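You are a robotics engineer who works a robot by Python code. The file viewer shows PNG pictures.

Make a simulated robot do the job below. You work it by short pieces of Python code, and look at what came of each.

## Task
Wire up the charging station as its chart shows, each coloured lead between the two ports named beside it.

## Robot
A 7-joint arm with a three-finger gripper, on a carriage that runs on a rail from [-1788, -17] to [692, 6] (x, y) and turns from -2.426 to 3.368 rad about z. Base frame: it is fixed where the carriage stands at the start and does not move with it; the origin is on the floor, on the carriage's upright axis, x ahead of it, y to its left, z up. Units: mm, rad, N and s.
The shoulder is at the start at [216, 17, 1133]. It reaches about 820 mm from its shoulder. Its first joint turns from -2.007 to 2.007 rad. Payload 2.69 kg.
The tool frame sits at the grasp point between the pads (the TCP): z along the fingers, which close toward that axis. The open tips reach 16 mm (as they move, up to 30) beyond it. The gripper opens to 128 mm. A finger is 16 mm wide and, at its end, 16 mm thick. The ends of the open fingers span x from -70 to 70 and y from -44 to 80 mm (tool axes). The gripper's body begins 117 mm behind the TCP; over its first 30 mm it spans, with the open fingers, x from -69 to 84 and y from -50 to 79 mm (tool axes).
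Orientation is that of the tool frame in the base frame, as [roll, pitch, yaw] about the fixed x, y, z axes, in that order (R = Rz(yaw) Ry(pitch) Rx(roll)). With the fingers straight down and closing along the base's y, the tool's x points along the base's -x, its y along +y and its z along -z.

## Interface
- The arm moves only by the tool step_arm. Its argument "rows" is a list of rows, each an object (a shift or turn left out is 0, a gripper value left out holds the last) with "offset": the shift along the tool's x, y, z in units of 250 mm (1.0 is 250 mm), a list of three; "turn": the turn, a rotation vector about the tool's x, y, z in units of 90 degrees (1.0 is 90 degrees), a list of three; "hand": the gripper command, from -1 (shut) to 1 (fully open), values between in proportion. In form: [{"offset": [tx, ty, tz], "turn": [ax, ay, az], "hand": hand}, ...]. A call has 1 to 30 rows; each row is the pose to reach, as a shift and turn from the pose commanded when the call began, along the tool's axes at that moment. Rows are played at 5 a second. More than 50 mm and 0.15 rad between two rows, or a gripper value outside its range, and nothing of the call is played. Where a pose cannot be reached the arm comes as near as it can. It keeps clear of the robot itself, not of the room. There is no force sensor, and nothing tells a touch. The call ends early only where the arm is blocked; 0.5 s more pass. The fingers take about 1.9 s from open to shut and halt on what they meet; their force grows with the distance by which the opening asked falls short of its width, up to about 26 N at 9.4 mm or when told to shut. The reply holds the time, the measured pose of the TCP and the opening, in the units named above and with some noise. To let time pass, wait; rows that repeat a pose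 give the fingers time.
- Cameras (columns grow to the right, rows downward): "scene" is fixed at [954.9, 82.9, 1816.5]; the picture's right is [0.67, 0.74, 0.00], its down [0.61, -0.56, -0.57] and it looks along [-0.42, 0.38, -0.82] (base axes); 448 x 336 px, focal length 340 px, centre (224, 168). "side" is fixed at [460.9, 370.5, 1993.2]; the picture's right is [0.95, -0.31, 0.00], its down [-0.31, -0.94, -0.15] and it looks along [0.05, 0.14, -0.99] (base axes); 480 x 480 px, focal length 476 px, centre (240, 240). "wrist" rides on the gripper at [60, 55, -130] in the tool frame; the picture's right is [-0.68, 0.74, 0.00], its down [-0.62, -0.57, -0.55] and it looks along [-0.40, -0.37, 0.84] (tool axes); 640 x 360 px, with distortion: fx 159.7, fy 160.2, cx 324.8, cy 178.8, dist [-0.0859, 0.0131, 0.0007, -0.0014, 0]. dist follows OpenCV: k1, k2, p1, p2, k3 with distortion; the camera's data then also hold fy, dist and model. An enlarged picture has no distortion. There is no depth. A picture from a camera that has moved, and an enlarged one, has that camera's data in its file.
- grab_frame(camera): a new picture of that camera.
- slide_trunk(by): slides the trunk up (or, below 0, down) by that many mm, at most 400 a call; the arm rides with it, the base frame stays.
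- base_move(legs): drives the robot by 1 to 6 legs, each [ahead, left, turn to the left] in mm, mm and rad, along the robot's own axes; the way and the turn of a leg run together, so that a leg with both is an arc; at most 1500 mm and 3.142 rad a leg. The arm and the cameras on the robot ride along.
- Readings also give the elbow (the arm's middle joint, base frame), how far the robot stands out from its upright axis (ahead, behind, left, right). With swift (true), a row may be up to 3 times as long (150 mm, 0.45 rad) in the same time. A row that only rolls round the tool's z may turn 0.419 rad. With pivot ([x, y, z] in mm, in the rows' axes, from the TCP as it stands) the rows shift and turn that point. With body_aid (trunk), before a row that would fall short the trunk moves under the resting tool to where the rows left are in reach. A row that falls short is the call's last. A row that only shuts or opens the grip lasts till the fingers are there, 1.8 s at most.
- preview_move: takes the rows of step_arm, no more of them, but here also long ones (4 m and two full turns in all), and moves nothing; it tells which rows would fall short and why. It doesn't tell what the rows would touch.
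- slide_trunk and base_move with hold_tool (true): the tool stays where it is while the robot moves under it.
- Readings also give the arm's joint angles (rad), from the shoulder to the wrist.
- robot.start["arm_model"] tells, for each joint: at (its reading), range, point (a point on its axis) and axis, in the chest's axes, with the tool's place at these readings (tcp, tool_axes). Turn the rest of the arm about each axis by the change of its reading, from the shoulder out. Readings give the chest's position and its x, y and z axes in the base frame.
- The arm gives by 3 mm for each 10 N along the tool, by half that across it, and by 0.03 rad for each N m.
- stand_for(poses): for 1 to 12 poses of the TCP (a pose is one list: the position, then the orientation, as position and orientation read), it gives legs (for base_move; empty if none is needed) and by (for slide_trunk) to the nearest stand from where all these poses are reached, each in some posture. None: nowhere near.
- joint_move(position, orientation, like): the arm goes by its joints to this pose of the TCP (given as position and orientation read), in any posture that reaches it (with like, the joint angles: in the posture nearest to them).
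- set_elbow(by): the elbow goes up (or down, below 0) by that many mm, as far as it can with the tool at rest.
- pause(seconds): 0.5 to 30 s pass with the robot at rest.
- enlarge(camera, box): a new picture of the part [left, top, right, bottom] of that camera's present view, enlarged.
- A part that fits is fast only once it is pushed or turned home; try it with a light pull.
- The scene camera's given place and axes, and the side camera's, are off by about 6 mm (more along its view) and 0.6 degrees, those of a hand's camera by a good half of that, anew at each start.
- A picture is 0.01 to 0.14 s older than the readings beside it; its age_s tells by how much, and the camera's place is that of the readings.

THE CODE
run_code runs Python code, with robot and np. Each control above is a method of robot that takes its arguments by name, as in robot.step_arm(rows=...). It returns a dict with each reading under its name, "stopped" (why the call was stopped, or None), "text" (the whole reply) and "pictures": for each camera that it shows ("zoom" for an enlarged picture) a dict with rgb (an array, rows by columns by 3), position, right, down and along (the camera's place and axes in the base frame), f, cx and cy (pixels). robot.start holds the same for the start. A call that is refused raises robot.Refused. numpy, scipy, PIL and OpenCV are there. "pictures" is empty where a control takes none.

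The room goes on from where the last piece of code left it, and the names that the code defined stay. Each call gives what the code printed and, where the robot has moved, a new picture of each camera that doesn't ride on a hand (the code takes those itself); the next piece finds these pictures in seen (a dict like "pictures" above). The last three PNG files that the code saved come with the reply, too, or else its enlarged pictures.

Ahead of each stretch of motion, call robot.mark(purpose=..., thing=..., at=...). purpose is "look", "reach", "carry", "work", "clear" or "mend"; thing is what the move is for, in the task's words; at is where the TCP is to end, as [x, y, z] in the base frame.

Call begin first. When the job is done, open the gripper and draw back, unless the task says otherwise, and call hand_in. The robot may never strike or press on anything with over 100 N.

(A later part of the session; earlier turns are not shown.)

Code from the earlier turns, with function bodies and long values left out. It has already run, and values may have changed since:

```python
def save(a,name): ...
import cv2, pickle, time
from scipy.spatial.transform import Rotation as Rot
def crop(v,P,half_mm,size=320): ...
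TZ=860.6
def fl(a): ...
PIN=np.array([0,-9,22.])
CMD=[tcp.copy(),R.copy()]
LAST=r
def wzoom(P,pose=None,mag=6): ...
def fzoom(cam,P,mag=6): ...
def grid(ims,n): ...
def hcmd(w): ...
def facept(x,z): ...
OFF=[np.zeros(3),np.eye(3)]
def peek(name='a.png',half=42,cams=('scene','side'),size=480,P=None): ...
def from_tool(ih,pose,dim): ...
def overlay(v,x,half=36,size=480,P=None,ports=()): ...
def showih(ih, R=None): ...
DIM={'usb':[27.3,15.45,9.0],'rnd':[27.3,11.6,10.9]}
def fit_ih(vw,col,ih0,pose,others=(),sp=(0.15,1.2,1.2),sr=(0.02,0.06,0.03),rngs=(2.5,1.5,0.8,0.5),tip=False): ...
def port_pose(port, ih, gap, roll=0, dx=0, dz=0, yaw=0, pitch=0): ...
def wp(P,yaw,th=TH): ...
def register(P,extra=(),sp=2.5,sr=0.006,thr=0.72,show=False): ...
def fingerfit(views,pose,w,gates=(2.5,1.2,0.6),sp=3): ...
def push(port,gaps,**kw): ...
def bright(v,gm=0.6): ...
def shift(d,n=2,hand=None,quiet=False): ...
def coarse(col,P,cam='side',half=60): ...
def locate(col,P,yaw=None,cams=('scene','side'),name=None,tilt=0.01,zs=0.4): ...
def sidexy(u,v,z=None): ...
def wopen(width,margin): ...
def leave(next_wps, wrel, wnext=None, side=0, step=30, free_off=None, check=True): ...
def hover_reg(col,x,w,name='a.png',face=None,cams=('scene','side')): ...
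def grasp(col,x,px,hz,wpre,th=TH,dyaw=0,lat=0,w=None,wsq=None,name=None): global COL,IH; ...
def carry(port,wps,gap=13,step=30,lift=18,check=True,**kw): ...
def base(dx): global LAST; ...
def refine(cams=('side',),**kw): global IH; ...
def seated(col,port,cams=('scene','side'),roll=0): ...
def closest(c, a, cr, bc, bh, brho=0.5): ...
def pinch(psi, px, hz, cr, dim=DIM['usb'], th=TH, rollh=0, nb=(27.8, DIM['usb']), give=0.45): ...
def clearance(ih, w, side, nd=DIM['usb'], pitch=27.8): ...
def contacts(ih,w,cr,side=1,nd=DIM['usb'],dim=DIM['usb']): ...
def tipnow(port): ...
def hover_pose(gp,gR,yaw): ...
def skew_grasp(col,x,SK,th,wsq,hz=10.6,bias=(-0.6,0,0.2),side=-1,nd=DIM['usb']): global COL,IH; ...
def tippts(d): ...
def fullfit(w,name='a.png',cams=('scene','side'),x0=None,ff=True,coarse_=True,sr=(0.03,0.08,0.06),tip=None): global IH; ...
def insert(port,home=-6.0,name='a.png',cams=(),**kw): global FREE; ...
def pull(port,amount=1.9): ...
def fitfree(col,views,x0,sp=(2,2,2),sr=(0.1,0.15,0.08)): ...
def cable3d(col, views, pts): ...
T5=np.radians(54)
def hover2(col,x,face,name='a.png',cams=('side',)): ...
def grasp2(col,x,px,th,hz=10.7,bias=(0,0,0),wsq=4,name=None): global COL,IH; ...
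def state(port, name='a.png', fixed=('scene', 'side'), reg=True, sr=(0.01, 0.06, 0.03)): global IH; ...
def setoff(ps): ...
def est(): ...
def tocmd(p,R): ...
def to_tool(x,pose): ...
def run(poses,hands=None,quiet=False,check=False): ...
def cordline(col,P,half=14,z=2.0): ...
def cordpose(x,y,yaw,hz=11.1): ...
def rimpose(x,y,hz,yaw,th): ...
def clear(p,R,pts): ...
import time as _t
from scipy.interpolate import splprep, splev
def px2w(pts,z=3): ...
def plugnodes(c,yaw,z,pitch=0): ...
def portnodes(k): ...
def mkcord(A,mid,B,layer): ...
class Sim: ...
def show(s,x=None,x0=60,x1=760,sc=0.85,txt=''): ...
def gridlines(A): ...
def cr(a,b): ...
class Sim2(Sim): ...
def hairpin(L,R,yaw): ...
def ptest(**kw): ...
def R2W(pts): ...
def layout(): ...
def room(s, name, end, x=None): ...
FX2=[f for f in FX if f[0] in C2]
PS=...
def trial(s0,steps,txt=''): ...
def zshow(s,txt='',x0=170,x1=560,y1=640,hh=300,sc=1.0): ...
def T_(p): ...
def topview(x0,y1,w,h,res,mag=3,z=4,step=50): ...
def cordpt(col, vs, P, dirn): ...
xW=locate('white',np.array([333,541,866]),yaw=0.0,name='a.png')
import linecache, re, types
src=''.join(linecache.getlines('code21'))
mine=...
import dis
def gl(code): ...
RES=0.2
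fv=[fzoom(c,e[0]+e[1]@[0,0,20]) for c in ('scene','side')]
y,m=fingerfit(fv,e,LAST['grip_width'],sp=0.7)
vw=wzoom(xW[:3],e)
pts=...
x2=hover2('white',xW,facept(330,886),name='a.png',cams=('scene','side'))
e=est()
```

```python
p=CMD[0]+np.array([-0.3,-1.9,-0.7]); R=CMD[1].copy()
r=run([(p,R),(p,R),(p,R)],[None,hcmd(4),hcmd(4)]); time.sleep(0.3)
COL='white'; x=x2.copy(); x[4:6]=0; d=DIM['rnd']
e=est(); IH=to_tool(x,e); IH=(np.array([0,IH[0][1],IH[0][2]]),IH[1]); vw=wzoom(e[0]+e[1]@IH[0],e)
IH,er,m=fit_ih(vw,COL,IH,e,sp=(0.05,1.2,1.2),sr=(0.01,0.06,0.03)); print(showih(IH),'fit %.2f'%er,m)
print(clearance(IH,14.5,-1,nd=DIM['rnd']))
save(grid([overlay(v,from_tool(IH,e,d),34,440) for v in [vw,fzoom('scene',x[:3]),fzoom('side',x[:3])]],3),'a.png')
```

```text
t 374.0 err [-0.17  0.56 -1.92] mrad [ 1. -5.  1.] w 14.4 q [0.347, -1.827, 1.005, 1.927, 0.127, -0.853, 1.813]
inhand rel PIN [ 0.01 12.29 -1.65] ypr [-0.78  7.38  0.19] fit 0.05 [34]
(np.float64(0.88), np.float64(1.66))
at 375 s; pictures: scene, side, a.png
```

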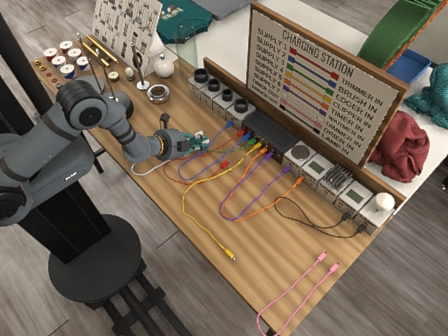

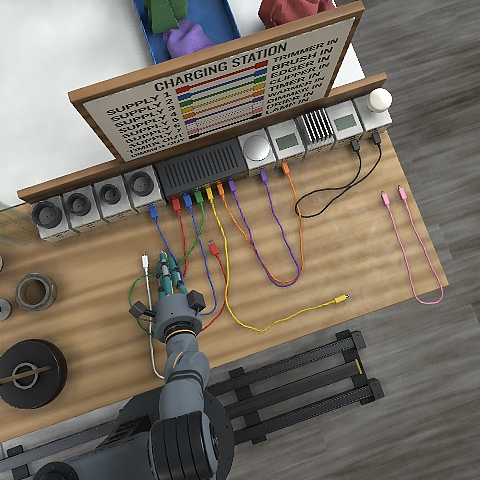

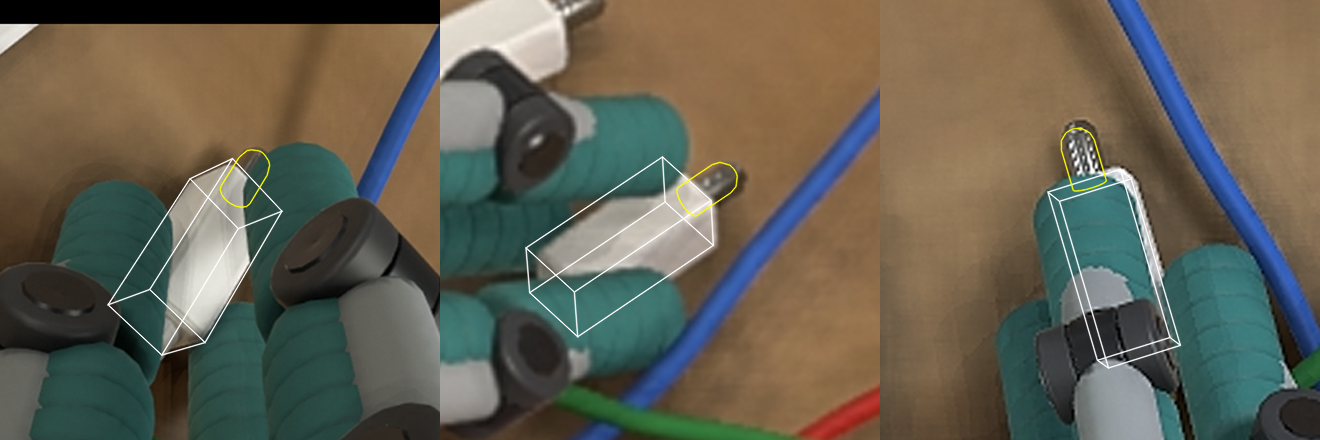

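```python
def TV(pts): return np.array([[190+u/3,660-v/3] for u,v in pts])
C3={}
C3['white']=mkcord(plugnodes((288,549),-0.18,5.4),TV([(265,500),(247,600),(225,700),(185,820),(160,950),(142,1060),(160,1125),(220,1150),(300,1120),(327,1050),(332,920),(350,800),(392,680),(421,560),(428,490)]),plugnodes((333,541),0,5.4),0)
C3['red']=mkcord(portnodes('S1'),TV([(615,180),(590,330),(562,450),(500,555),(450,645),(388,725),(366,800),(385,880),(480,920),(600,890),(700,835),(770,740),(800,620),(797,520)]),plugnodes((452,527),0.09,5.4),0)
C3['blue']=mkcord(portnodes('BRUSH'),TV([(457,200),(473,400),(480,550),(470,700),(490,780),(560,818),(640,812),(676,740),(684,580),(700,400),(710,200)]),portnodes('S2'),1)
C3['yellow']=mkcord(portnodes('S4'),np.vstack([TV([(876,200),(882,380),(848,530),(805,660),(762,745),(755,830),(785,940)]),[(500,310),(558,320),(618,322)]]),plugnodes((701,322),-1.57,5.4),1)
C3['green']=mkcord(portnodes('S3'),TV([(785,170),(745,250),(680,325),(580,378),(470,417),(380,432),(270,417),(190,437),(130,510),(112,600),(128,730),(165,815),(245,866),(312,825),(350,730),(368,675)]),plugnodes((319,478),-0.17,5.4),2)
C3['green'][-12:,2]=np.array([6,4,2.5,2.2,2.2,2.2,2.5,3,4,5.4,5.4,5.4])
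S1_=[]
for kw in PS:
    s=Sim2(C3,FX2,**kw); s.go(0.8,damp=300); s.go(0.2,damp=60); S1_.append(s)
pathsR={'a':[[360,550,110,-.1],[480,570,130,0]],'g':[[340,545,140,0],[470,570,170,0]],'d':[[360,550,110,-.1],[540,560,150,0],[670,560,110,0]],'e':[[350,510,110,0],[480,440,140,0],[600,500,130,0]],'f':[[290,540,100,0],[260,520,170,0],[420,530,190,0]],'h':[[335,535,160,0],[370,520,250,0],[520,550,200,0]]}
ims=[]; t0=_t.time(); RR={}
for k,w in pathsR.items():
    for j,s0 in enumerate(S1_):
        s,im=trial(s0,[('white',1,w+[[566,612,60,0]],'S7')],k); RR[k,j]=s; ims.append(zshow(s,k+str(j),x0=170,x1=620,hh=340,sc=0.85))
        print(k,j,'wL',room(s,'white',0),'g',room(s,'green',1),'r',room(s,'red',1))
print(_t.time()-t0)
save(grid(ims[:9],3),'a.png'); save(grid(ims[9:],3),'b.png')
```

```text
length 537; length 532; length 529; length 535; length 534; a 0 wL (13.0, 5.4, [280, 552], 18) g (-3.5, 5.4, [318, 505], 19) r (6.6, 5.9, [452, 529], 9)
a 1 wL (20.0, 5.4, [280, 549], 30) g (-4.0, 6.1, [323, 497], 44) r (-3.9, 6.1, [452, 528], 9)
a 2 wL (15.0, 5.4, [280, 551], 23) g (-6.8, 5.8, [323, 507], 17) r (-5.1, 6.2, [456, 530], 8)
g 0 wL (5.3, 5.4, [281, 549], 26) g (-3.8, 5.7, [320, 518], 19) r (-7.9, 5.9, [458, 529], 3)
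g 1 wL (20.0, 5.4, [281, 549], 28) g (-4.9, 6.1, [323, 494], 47) r (-3.7, 6.1, [452, 528], 9)
g 2 wL (7.7, 5.4, [281, 549], 25) g (-4.2, 5.8, [321, 513], 22) r (-2.5, 6.1, [453, 528], 6)
d 0 wL (-5.0, 5.4, [277, 546], 51) g (-1.5, 6.2, [311, 537], 29) r (-7.6, 6.1, [458, 529], 4)
d 1 wL (20.0, 5.4, [275, 551], 36) g (-4.8, 5.9, [330, 496], 49) r (-4.3, 6.1, [452, 528], 9)
d 2 wL (-9.0, 5.5, [277, 547], 49) g (1.4, 6.2, [303, 537], 36) r (-8.3, 6.2, [455, 529], 5)
e 0 wL (20.0, 5.4, [281, 549], 26) g (-2.9, 5.9, [322, 488], 37) r (-2.1, 5.9, [460, 529], 1)
e 1 wL (20.0, 5.4, [280, 548], 31) g (-5.2, 6.2, [334, 486], 53) r (-4.0, 6.1, [452, 528], 9)
e 2 wL (20.0, 5.4, [282, 550], 18) g (-3.6, 5.9, [317, 485], 40) r (-1.6, 6.1, [452, 528], 8)
f 0 wL (18.7, 5.4, [282, 549], 23) g (-1.4, 5.5, [317, 495], 29) r (2.9, 5.9, [453, 528], 7)
f 1 wL (20.0, 5.4, [280, 548], 33) g (-2.9, 6.0, [327, 495], 45) r (-2.8, 6.0, [452, 528], 9)
f 2 wL (20.0, 5.4, [275, 556], 22) g (-0.6, 5.4, [307, 501], 30) r (-4.0, 6.2, [453, 531], 7)
h 0 wL (18.2, 5.4, [281, 549], 27) g (-4.1, 5.9, [324, 497], 31) r (2.4, 5.9, [453, 528], 7)
h 1 wL (20.0, 5.4, [281, 548], 28) g (-2.1, 6.1, [325, 502], 74) r (-4.2, 6.2, [452, 528], 9)
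h 2 wL (-8.5, 5.8, [279, 547], 38) g (1.2, 6.1, [298, 541], 20) r (-8.6, 6.1, [452, 528], 7)
141.5198609828949
at 375 s; pictures: a.png, b.png
```

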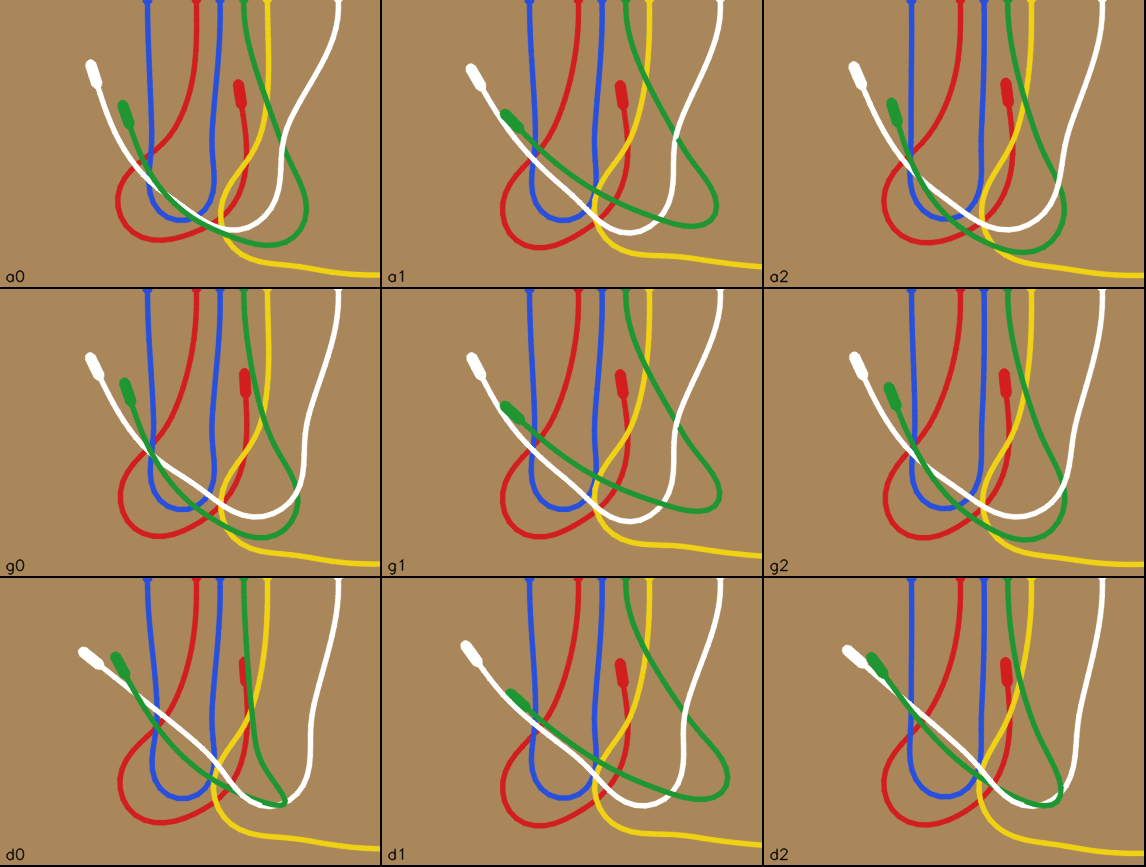

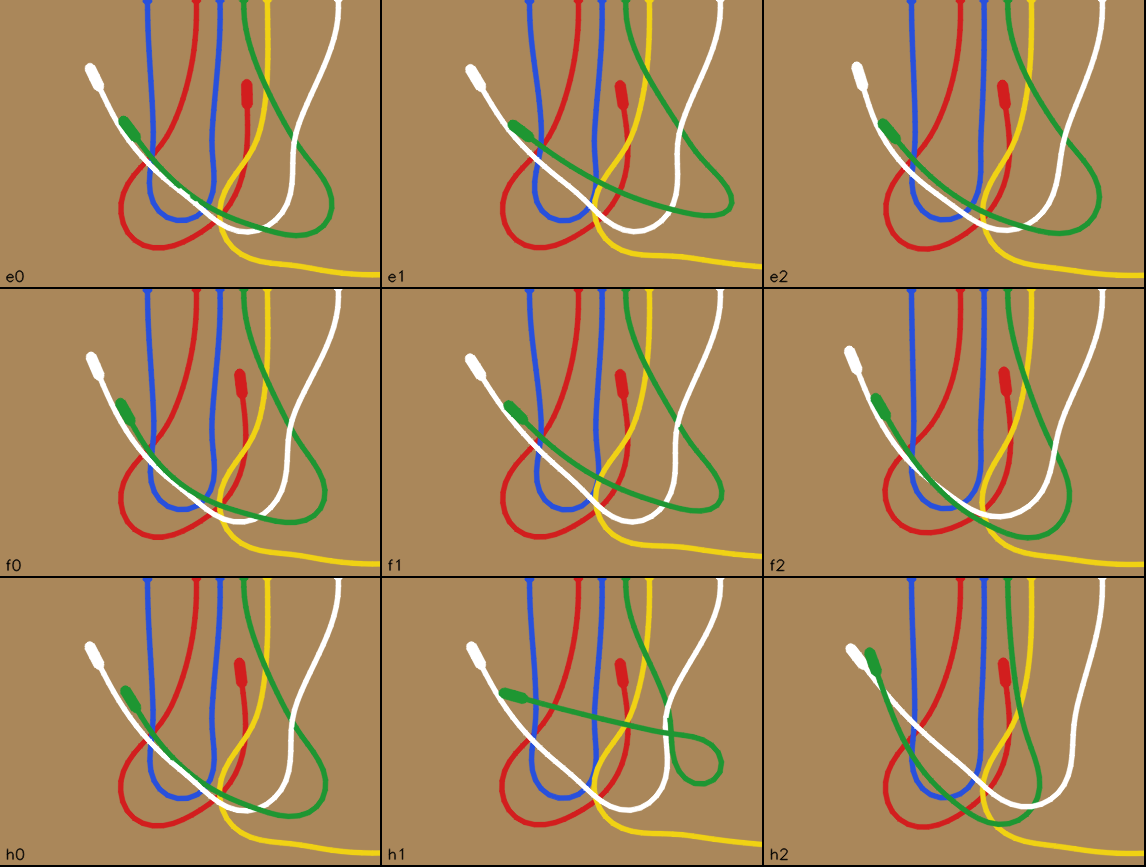

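```python
tp,tR=port_pose('S7',IH,14)
robot.mark(purpose='carry',thing='white lead, plug to SUPPLY 7',at=fl(tp))
OFF[0]=np.array([-2.2,0.2,-0.7]); OFF[1]=Rot.from_rotvec([-0.001,-0.003,0.005]).as_matrix()
r=carry('S7',[wp([352,535,TZ+112],-0.03,np.radians(56)),wp([480,555,TZ+138],0.0,np.radians(58)),wp([566,600,TZ+65],0.02,np.radians(55))],gap=14,step=28,yaw=np.radians(0.7))
if r: d=state('S7'); save(topview(190,660,430,400,0.45,mag=1.8),'b.png')
```

```text
t 379.0 err [-0.93  0.7  -0.54] mrad [-3. -3.  5.] w 14.4 q [-0.194, -0.724, 1.152, 1.335, -1.121, -0.653, 2.538]
reg 10 of 10 shift [-0.08 -1.54  0.35] OFF [-2.28 -1.34 -0.35] [-1. -2.  5.] med 0.07 sd [0.26 0.26 0.39]
inhand rel PIN [ 0.   12.3  -1.55] ypr [-0.69  6.96  0.28] fit 0.05 [34]
tip-port: side -0.14 up 0.28; body gap 15.52; ypr [ 0.78 -0.42  0.12]
at 381 s; pictures: scene, side, a.png, b.png
```

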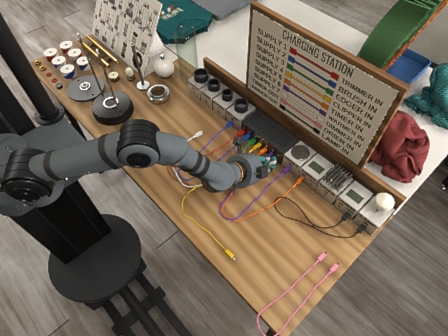

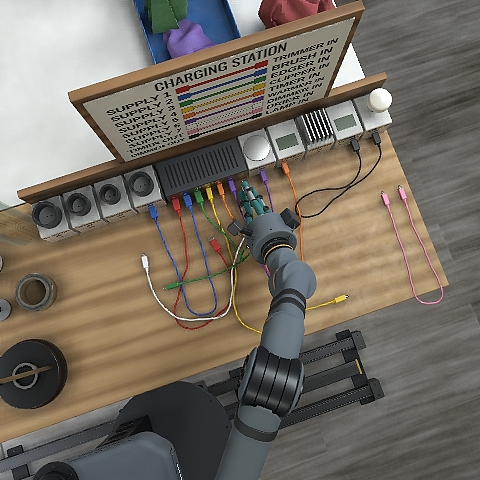

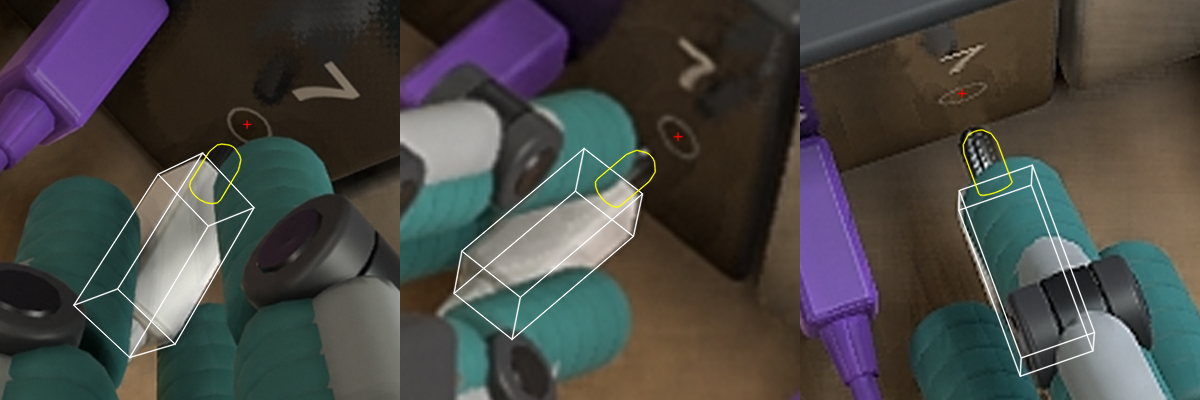

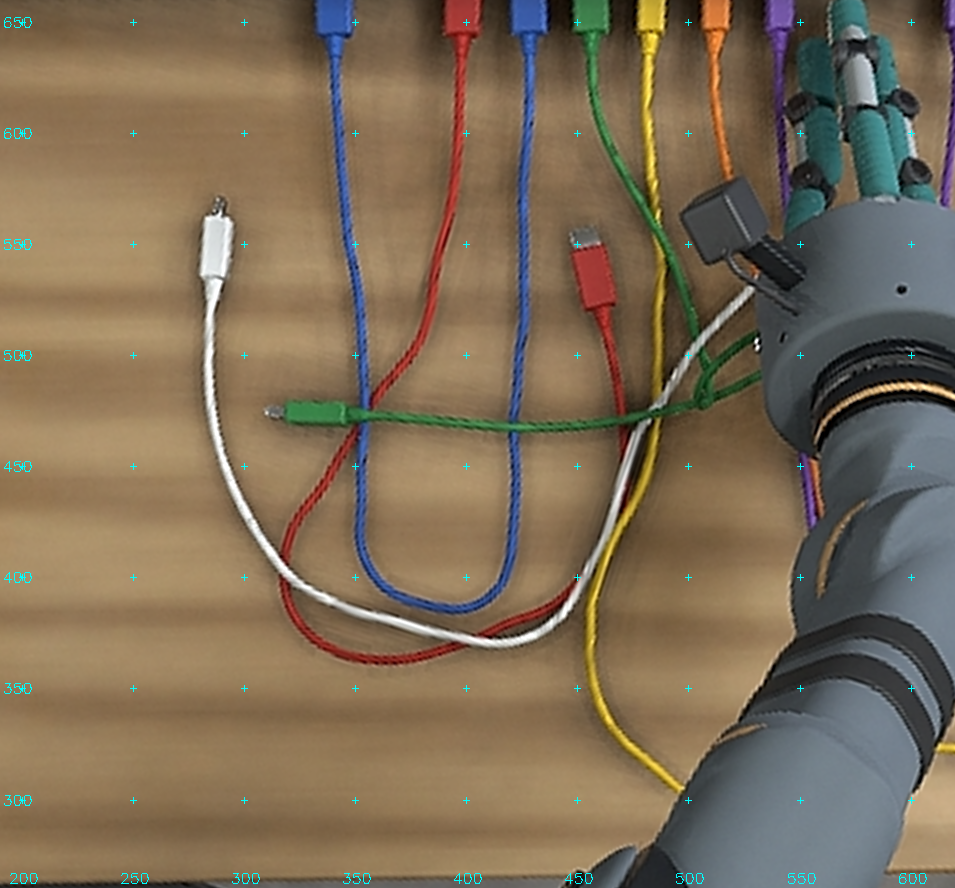

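```python
xx=fullfit(LAST['grip_width'],ff=False,coarse_=False,name='a.png'); tipnow('S7'); print(clearance(IH,14.5,-1,nd=DIM['rnd']))
r_=robot.grab_frame(camera='wrist'); save(cv2.resize(r_['pictures']['wrist']['rgb'],(1280,720),interpolation=cv2.INTER_CUBIC),'c.png')
```

```text
inhand rel PIN [-0.06 12.3  -1.52] ypr [-0.82  6.84  0.6 ] fit 0.06 [34, 0, 25, 2, 2, 5] world [567.59 639.18 886.51] [ 1.33 -0.55  0.43]
tip: side -0.15 up 0.25 gap 15.52
(np.float64(0.94), np.float64(1.92))
at 385 s; pictures: a.png, c.png
```

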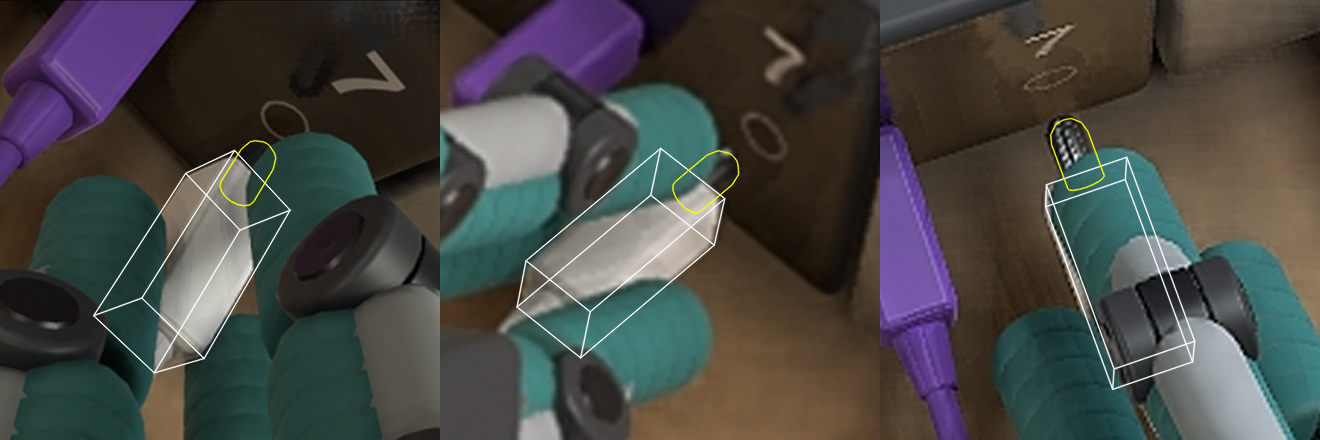

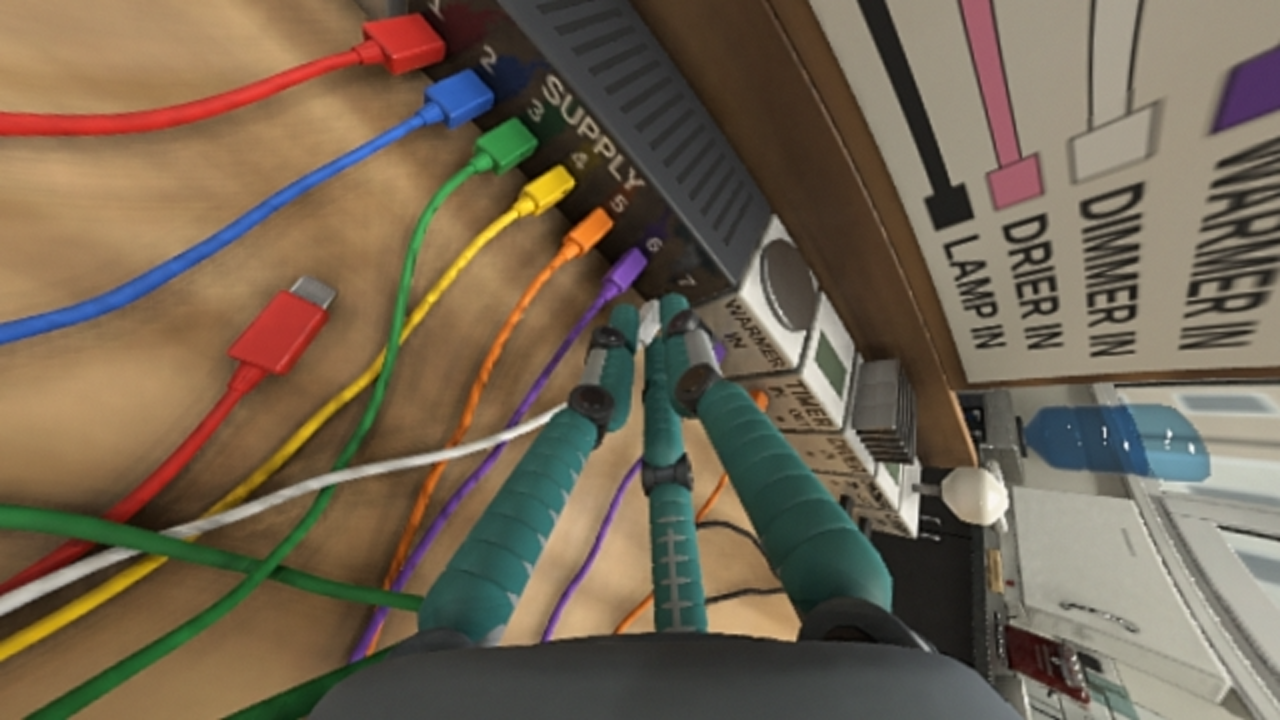

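```python
g=insert('S7',dx=0.45,dz=-0.1,yaw=np.radians(0.8))
print('gap',g)
if g is not False and g<0.9:
    pull('S7'); state('S7',name='b.png',reg=False,sr=(0.02,0.1,0.05))
```

```text
t 386.7 err [-2.44 -3.   -0.83] mrad [-12.   1.   3.] w 14.4 q [-0.227, -0.698, 1.169, 1.302, -1.14, -0.644, 2.557]
reg 8 of 8 shift [-0.59 -2.91 -0.62] OFF [-2.87 -4.24 -0.97] [-2.  1.  3.] med 0.05 sd [0.23 0.29 0.37]
inhand rel PIN [ 0.   12.1  -1.14] ypr [-1.72  8.02  1.09] fit 0.05 [31]
tip-port: side 0.26 up 0.11; body gap 6.07; ypr [-0.22  1.14  0.6 ]
t 389.0 err [-1.33 -6.4  -1.43] mrad [-15.   2.   0.] w 14.4 q [-0.257, -0.668, 1.175, 1.281, -1.171, -0.634, 2.588]
reg 8 of 8 shift [ 0.49 -0.36  0.22] OFF [-2.34 -7.3  -0.75] [-3.  3.  2.] med 0.07 sd [0.21 0.28 0.35]
inhand rel PIN [-0.   12.22 -1.32] ypr [-0.69  7.8   1.24] fit 0.02 [31]
tip-port: side 0.35 up -0.01; body gap 0.06; ypr [0.74 0.84 0.96]
gap 0.06409252011060573
t 392.0 err [-1.62  1.26 -1.73] mrad [-6. -3. -3.] w 14.4 q [-0.237, -0.691, 1.173, 1.292, -1.133, -0.637, 2.555]
reg 8 of 8 shift [-0.13 -0.22 -0.02] OFF [-2.57  0.34 -0.76] [-4.  1.  1.] med 0.05 sd [0.21 0.28 0.35]
hand came back 0.22 mm under the pull
inhand rel PIN [-0.   12.25 -1.33] ypr [-0.81  7.97  1.56] fit 0.05 [33]
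tip-port: side 0.33 up 0.02; body gap 0.26; ypr [0.59 1.   1.18]
at 393 s; pictures: scene, side, a.png, b.png
```

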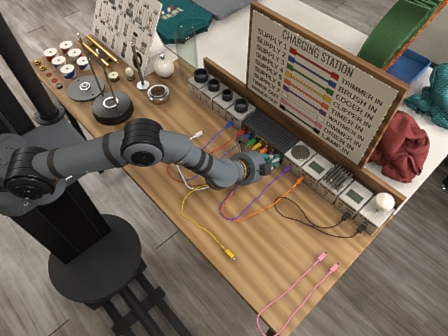

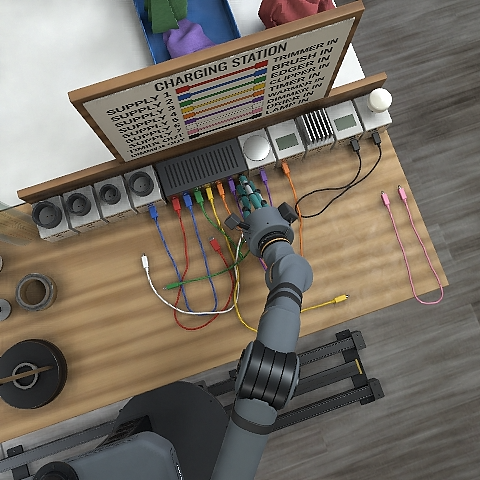

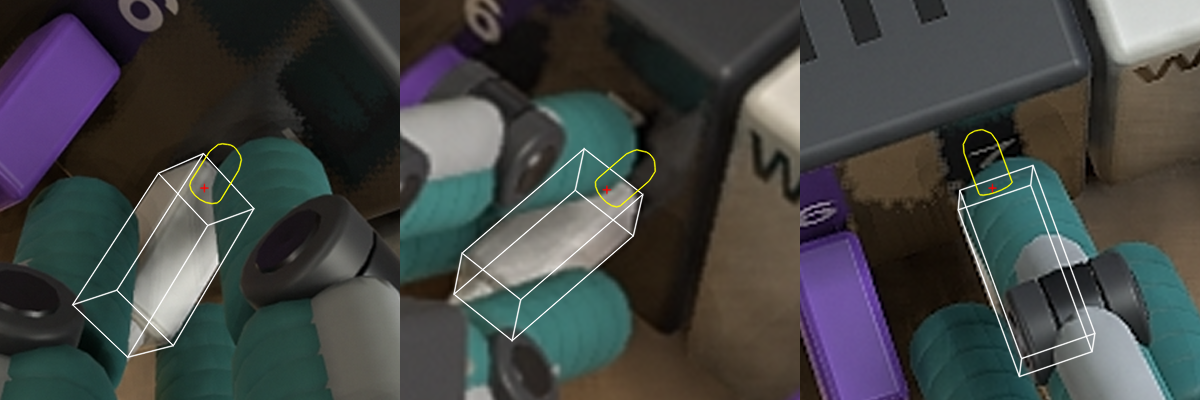

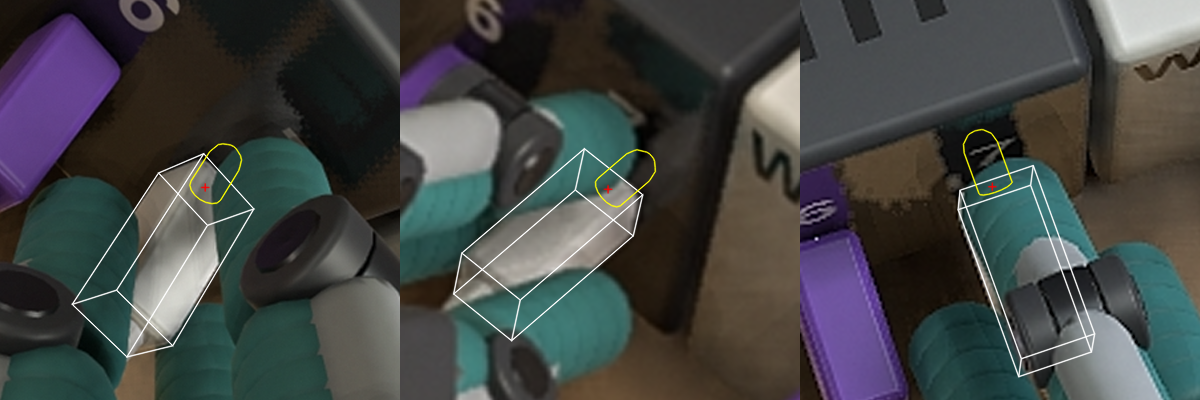

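```python
save(topview(230,660,360,360,1/3,mag=2.1),'a.png')
ims=[]
for cam,P in [('side',(335,474)),('scene',(335,474)),('side',(490,480)),('scene',(480,480))]:
    v=fzoom(cam,[P[0],P[1],TZ+6],6); ims.append(crop(v,np.array([P[0],P[1],TZ+6]),35 if P[0]<400 else 80,560)['rgb'])
save(grid(ims,2),'b.png')
r_=robot.grab_frame(camera='wrist'); save(cv2.resize(r_['pictures']['wrist']['rgb'],(1280,720),interpolation=cv2.INTER_CUBIC),'c.png')
```

```text
at 398 s; pictures: a.png, b.png, c.png
```

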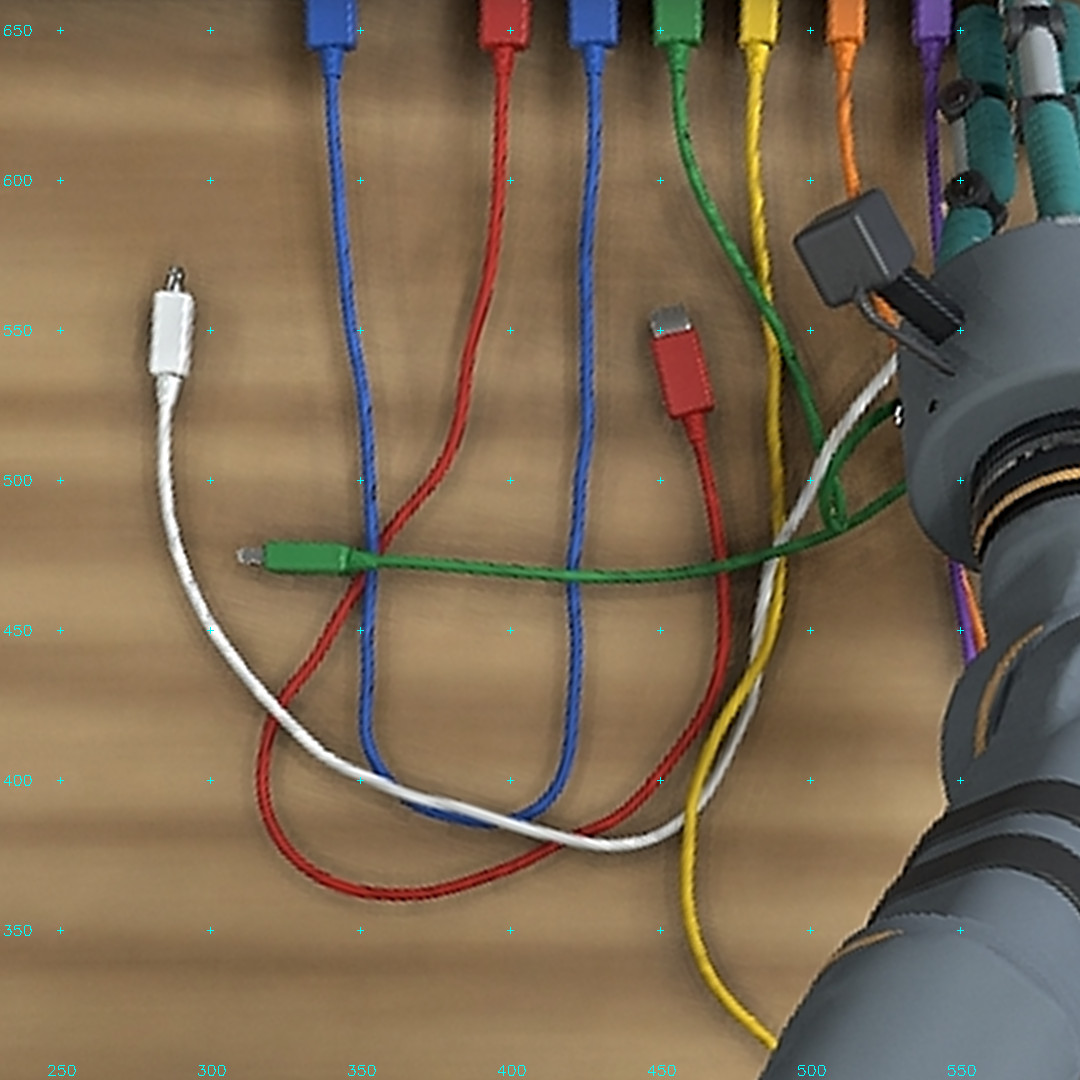

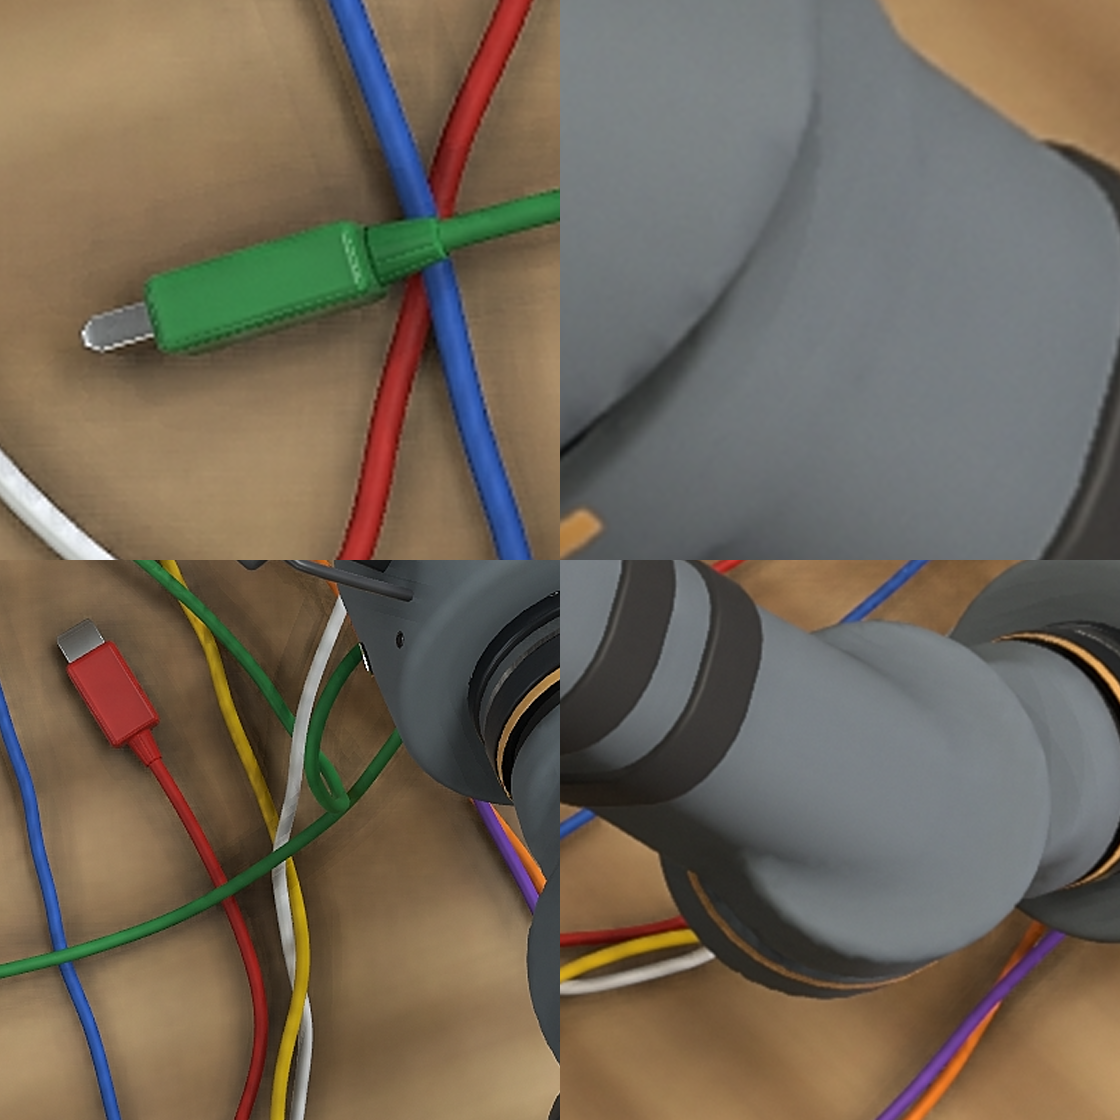

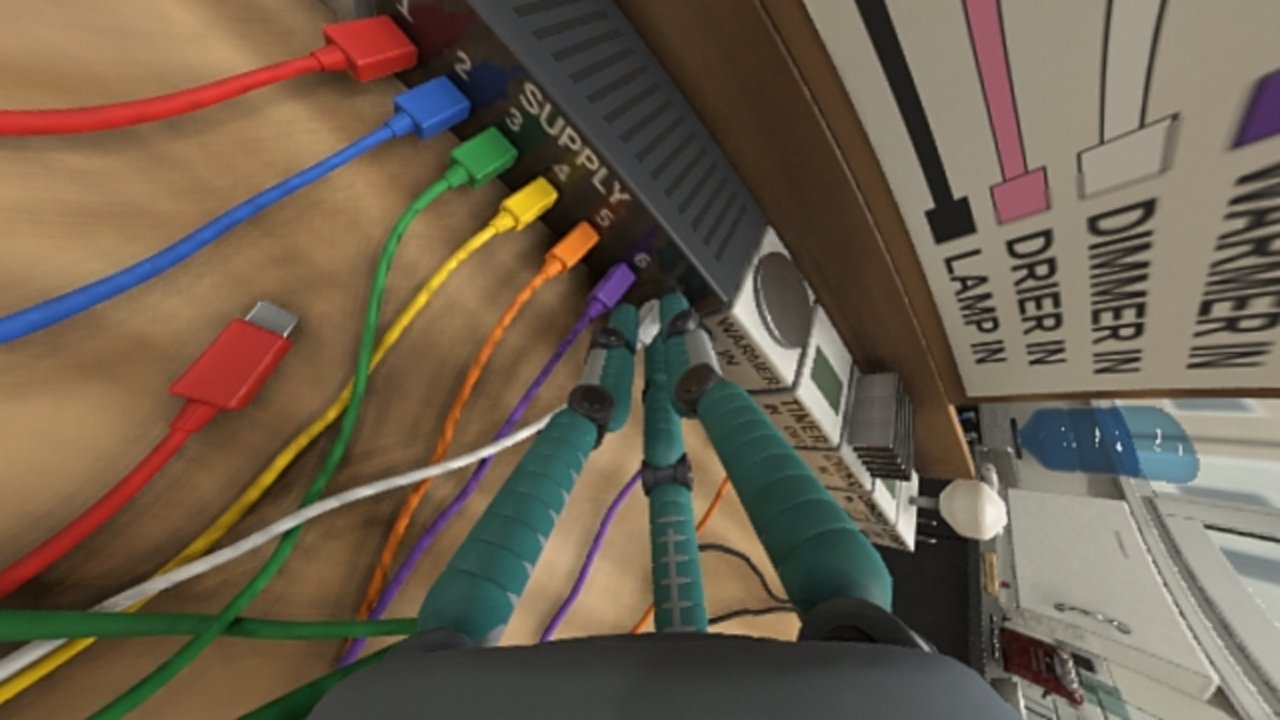

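```python
robot.mark(purpose='clear',thing='white lead, SUPPLY 7',at=fl(wp([440,545,TZ+125],0.25,np.radians(57))[0]))
OFF[0]=np.array([-0.5,-1.5,-0.5]); OFF[1]=Rot.from_rotvec([0,-0.002,0.004]).as_matrix()
r=leave([wp([545,595,TZ+105],0.05,np.radians(56)),wp([440,545,TZ+125],0.25,np.radians(57))],17.6,22,side=0.8,step=30)
time.sleep(1.0)
save(topview(230,660,430,380,0.4,mag=1.9),'a.png')
v=fzoom('scene',[480,490,TZ+15],3.2); save(cv2.resize(v['rgb'],(1008,756),interpolation=cv2.INTER_CUBIC),'b.png')
r_=robot.grab_frame(camera='wrist'); save(cv2.resize(r_['pictures']['wrist']['rgb'],(1280,720),interpolation=cv2.INTER_CUBIC),'c.png')
```

```text
t 400.5 err [-2.55  1.23 -0.83] mrad [ 2. -6. -0.] w 21.5 q [0.079, -1.112, 0.737, 1.871, -0.977, -0.798, 2.372]
at 401 s; pictures: scene, side, a.png, b.png, c.png
```

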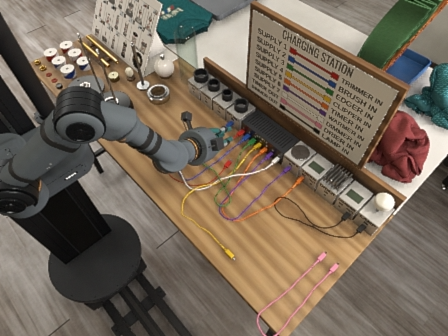

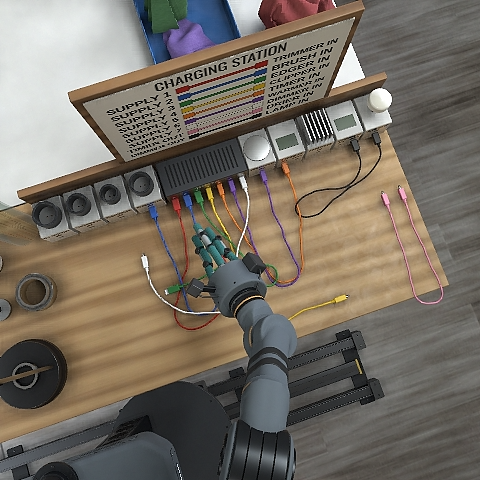

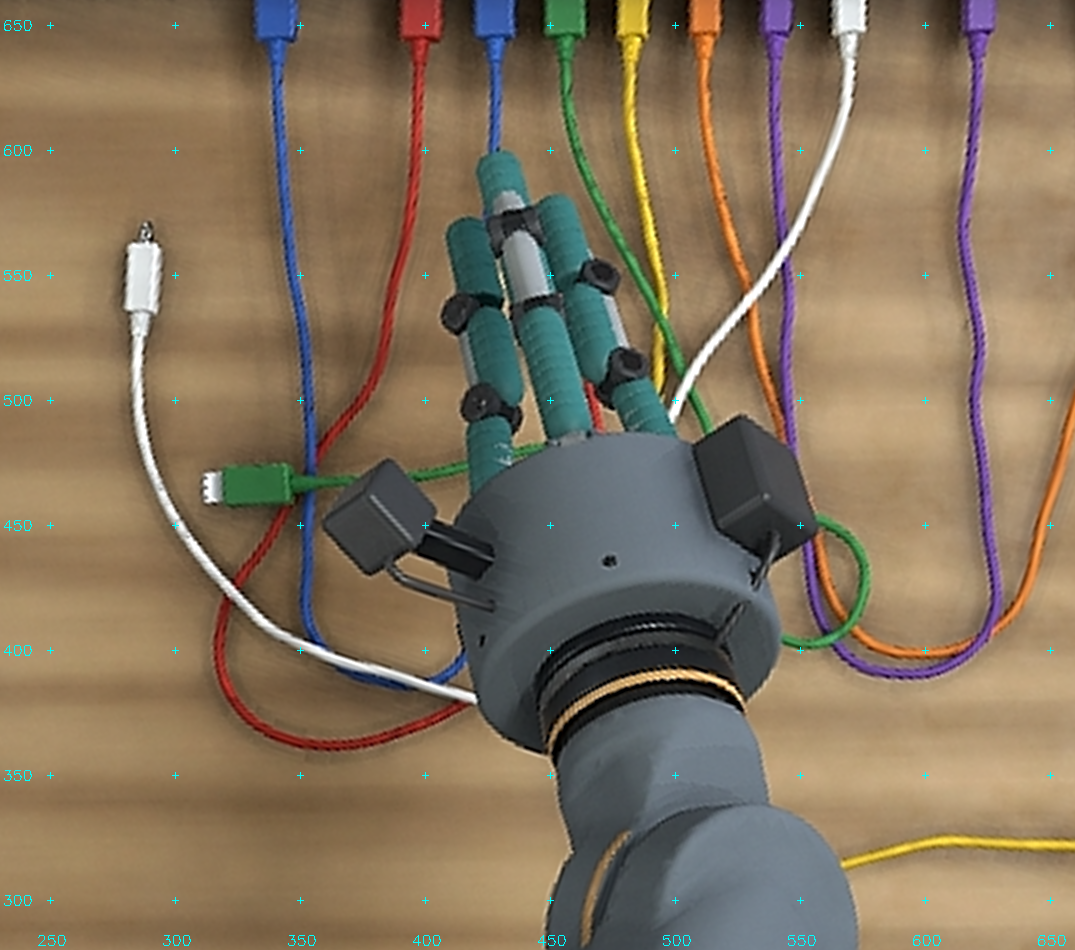

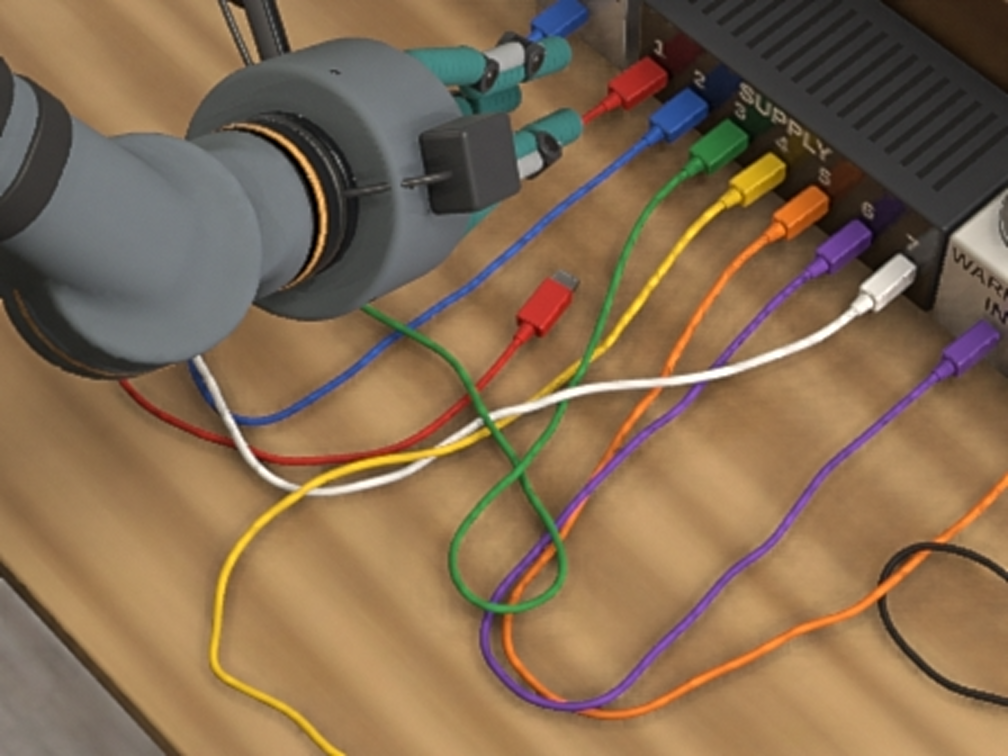

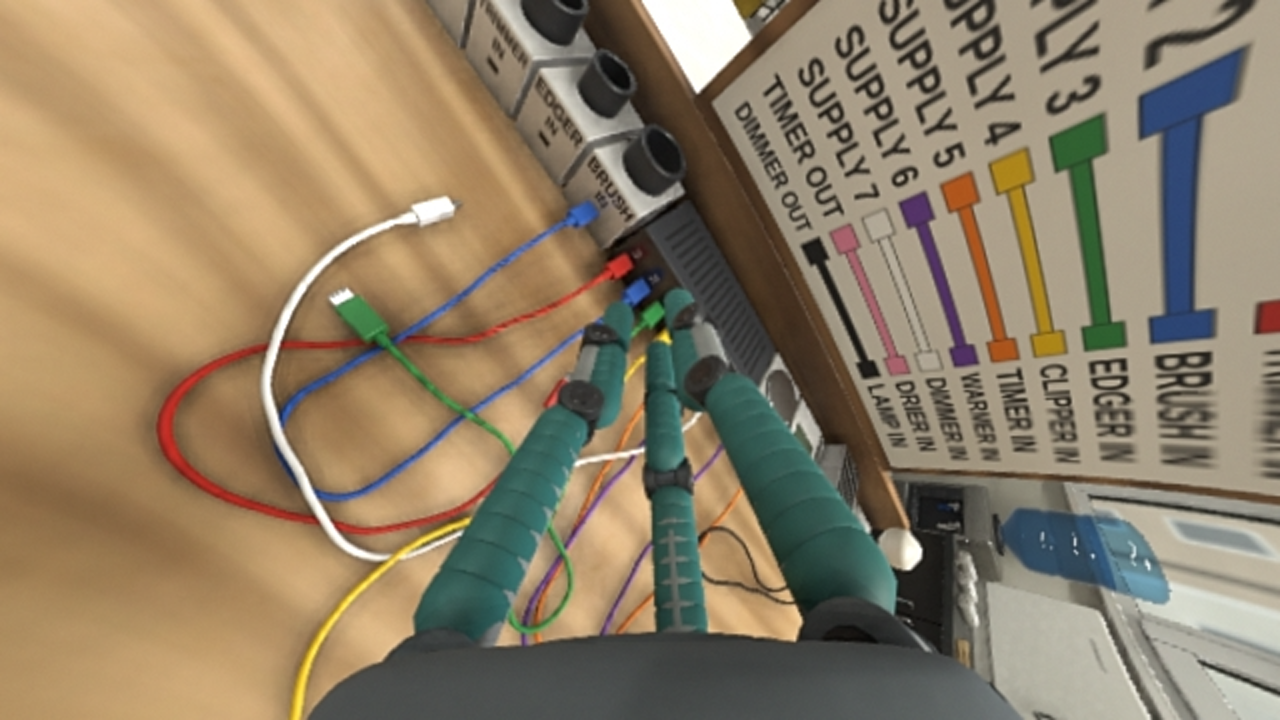

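```python
def mk3(A,mid,B):
    mid=np.array(mid,float); pts=np.vstack([A[3],A[3]+(A[3]-A[2])*0.8,mid,B[3]+(B[3]-B[2])*0.8,B[3]])
    tck,u=splprep(pts.T,s=0); c=np.array(splev(np.linspace(0,1,2000),tck)).T; s=np.r_[0,np.cumsum(np.linalg.norm(np.diff(c,axis=0),axis=1))]
    t=np.linspace(0,s[-1],46); q=np.array([np.interp(t,s,c[:,i]) for i in range(3)]).T; q[:,2]=np.maximum(q[:,2],2); print('length',round(s[-1]),end='; ')
    return np.vstack([A[:3],q,B[2::-1]])
C4={}
C4['green']=mk3(portnodes('S3'),[(462,595,21),(473,574,18),(488,552,15.5),(499,528,9),(505,510,4),(513,487,8),(516,465,16),(520,435,20),(535,408,20),(555,400,18),(574,415,16),(576,440,14),(558,453,12),(535,459,7),(516,465,7),(490,474,14),(470,480,12),(445,480,10),(421,473,9),(390,469,8)],plugnodes((332,466),1.6,8.5))
C4['white']=mk3(plugnodes((287,548),-0.05,5.4),[(287,490,2),(300,453,2),(325,425,6.5),(350,403,7),(385,391,8),(415,382,7),(435,378,5),(460,388,2),(470,402,2),(482,435,2),(484,460,3),(492,485,8),(505,510,11),(525,535,16),(545,562,20),(563,597,22)],portnodes('S7'))
C4['yellow']=mk3(portnodes('S4'),[(484,595,19),(490,555,10),(493,520,4),(492,485,2),(488,455,6),(478,430,7),(464,400,7),(459,375,5),(463,340,2),(490,310,2),(540,308,2),(600,322,2)],plugnodes((701,322),-1.57,5.4))
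C4['red']=mk3(portnodes('S1'),[(397,590,18),(389,540,10),(379,505,4),(355,475,2),(338,448,2),(320,420,2),(318,390,2),(335,367,2),(365,362,2),(400,371,2),(435,389,2),(462,418,2),(471,450,2),(468,485,2)],plugnodes((458,535),0.2,5.4))
C4['blue']=mk3(portnodes('BRUSH'),[(343,590,18),(351,530,10),(354,475,6.2),(352,420,2),(360,398,2),(390,385,2),(415,395,2),(421,430,2),(423,500,4),(426,570,14)],portnodes('S2'))
C4['purple']=mk3(portnodes('S6'),[(542,570,13),(545,500,4),(553,430,2),(565,400,2),(595,389,2),(622,403,2),(627,450,2),(620,520,6),(616,575,14)],portnodes('WARMER'))
FX4=[('red',0),('blue',0),('blue',1),('yellow',0),('green',0),('white',1),('purple',0),('purple',1)]
S2_=[]
for kw in PS:
    s=Sim2(C4,FX4,**kw); s.go(0.8,damp=300); s.go(0.2,damp=60); S2_.append(s)
Z=lambda s,t:zshow(s,t,x0=170,x1=690,hh=360,sc=0.75)
GE=('green',1,[[300,480,80,1.2],[250,545,100,0.6],[262,605,60,0.1]],'EDGER')
WL=('white',0,[[290,540,150,0.0],[420,520,230,0],[700,560,170,0],[819,612,60,0]],'DIMIN')
RD=('red',1,[[440,530,110,0.2],[290,545,150,0.15],[197,608,60,0]],'TRIMMER')
ims=[]; t0=_t.time(); Q={}
for j,s0 in enumerate(S2_):
    ims.append(Z(s0,'now'))
    s,_=trial(s0,[GE]); Q['g',j]=s; ims.append(Z(s,'green')); print(j,'green: wL',room(s,'white',0),'r',room(s,'red',1))
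    s,_=trial(s,[WL]); Q['gw',j]=s; ims.append(Z(s,'green, white')); print('   then white: r',room(s,'red',1),'y',room(s,'yellow',1))
    s,_=trial(s0,[WL]); Q['w',j]=s; ims.append(Z(s,'white first')); print('  white first: g',room(s,'green',1),'r',room(s,'red',1),'y',room(s,'yellow',1))
save(grid(ims,4),'a.png'); print(_t.time()-t0)
```

```text
length 551; length 537; length 532; length 536; length 535; length 534; 0 green: wL (5.7, 5.4, [283, 548], 17) r (-8.8, 5.9, [459, 537], 10)
   then white: r (-5.9, 6.2, [458, 537], 14) y (20.0, 5.6, [704, 323], -88)
  white first: g (-2.1, 8.8, [348, 469], 90) r (-3.3, 6.1, [459, 538], 12) y (20.0, 5.6, [704, 324], -81)
1 green: wL (4.3, 5.4, [282, 550], 17) r (-8.4, 6.2, [458, 536], 14)
   then white: r (-8.3, 5.8, [458, 537], 15) y (20.0, 5.6, [704, 322], -95)
  white first: g (1.3, 5.4, [368, 443], 99) r (-6.3, 6.2, [460, 538], 11) y (20.0, 5.6, [704, 322], -91)
2 green: wL (0.5, 5.6, [282, 552], 3) r (-9.8, 5.7, [461, 539], 11)
   then white: r (-8.9, 6.2, [461, 539], 11) y (20.0, 5.8, [704, 324], -84)
  white first: g (0.2, 5.4, [370, 460], 99) r (7.4, 5.8, [465, 542], 4) y (20.0, 5.8, [704, 324], -80)
52.00878143310547
at 401 s; pictures: a.png
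```

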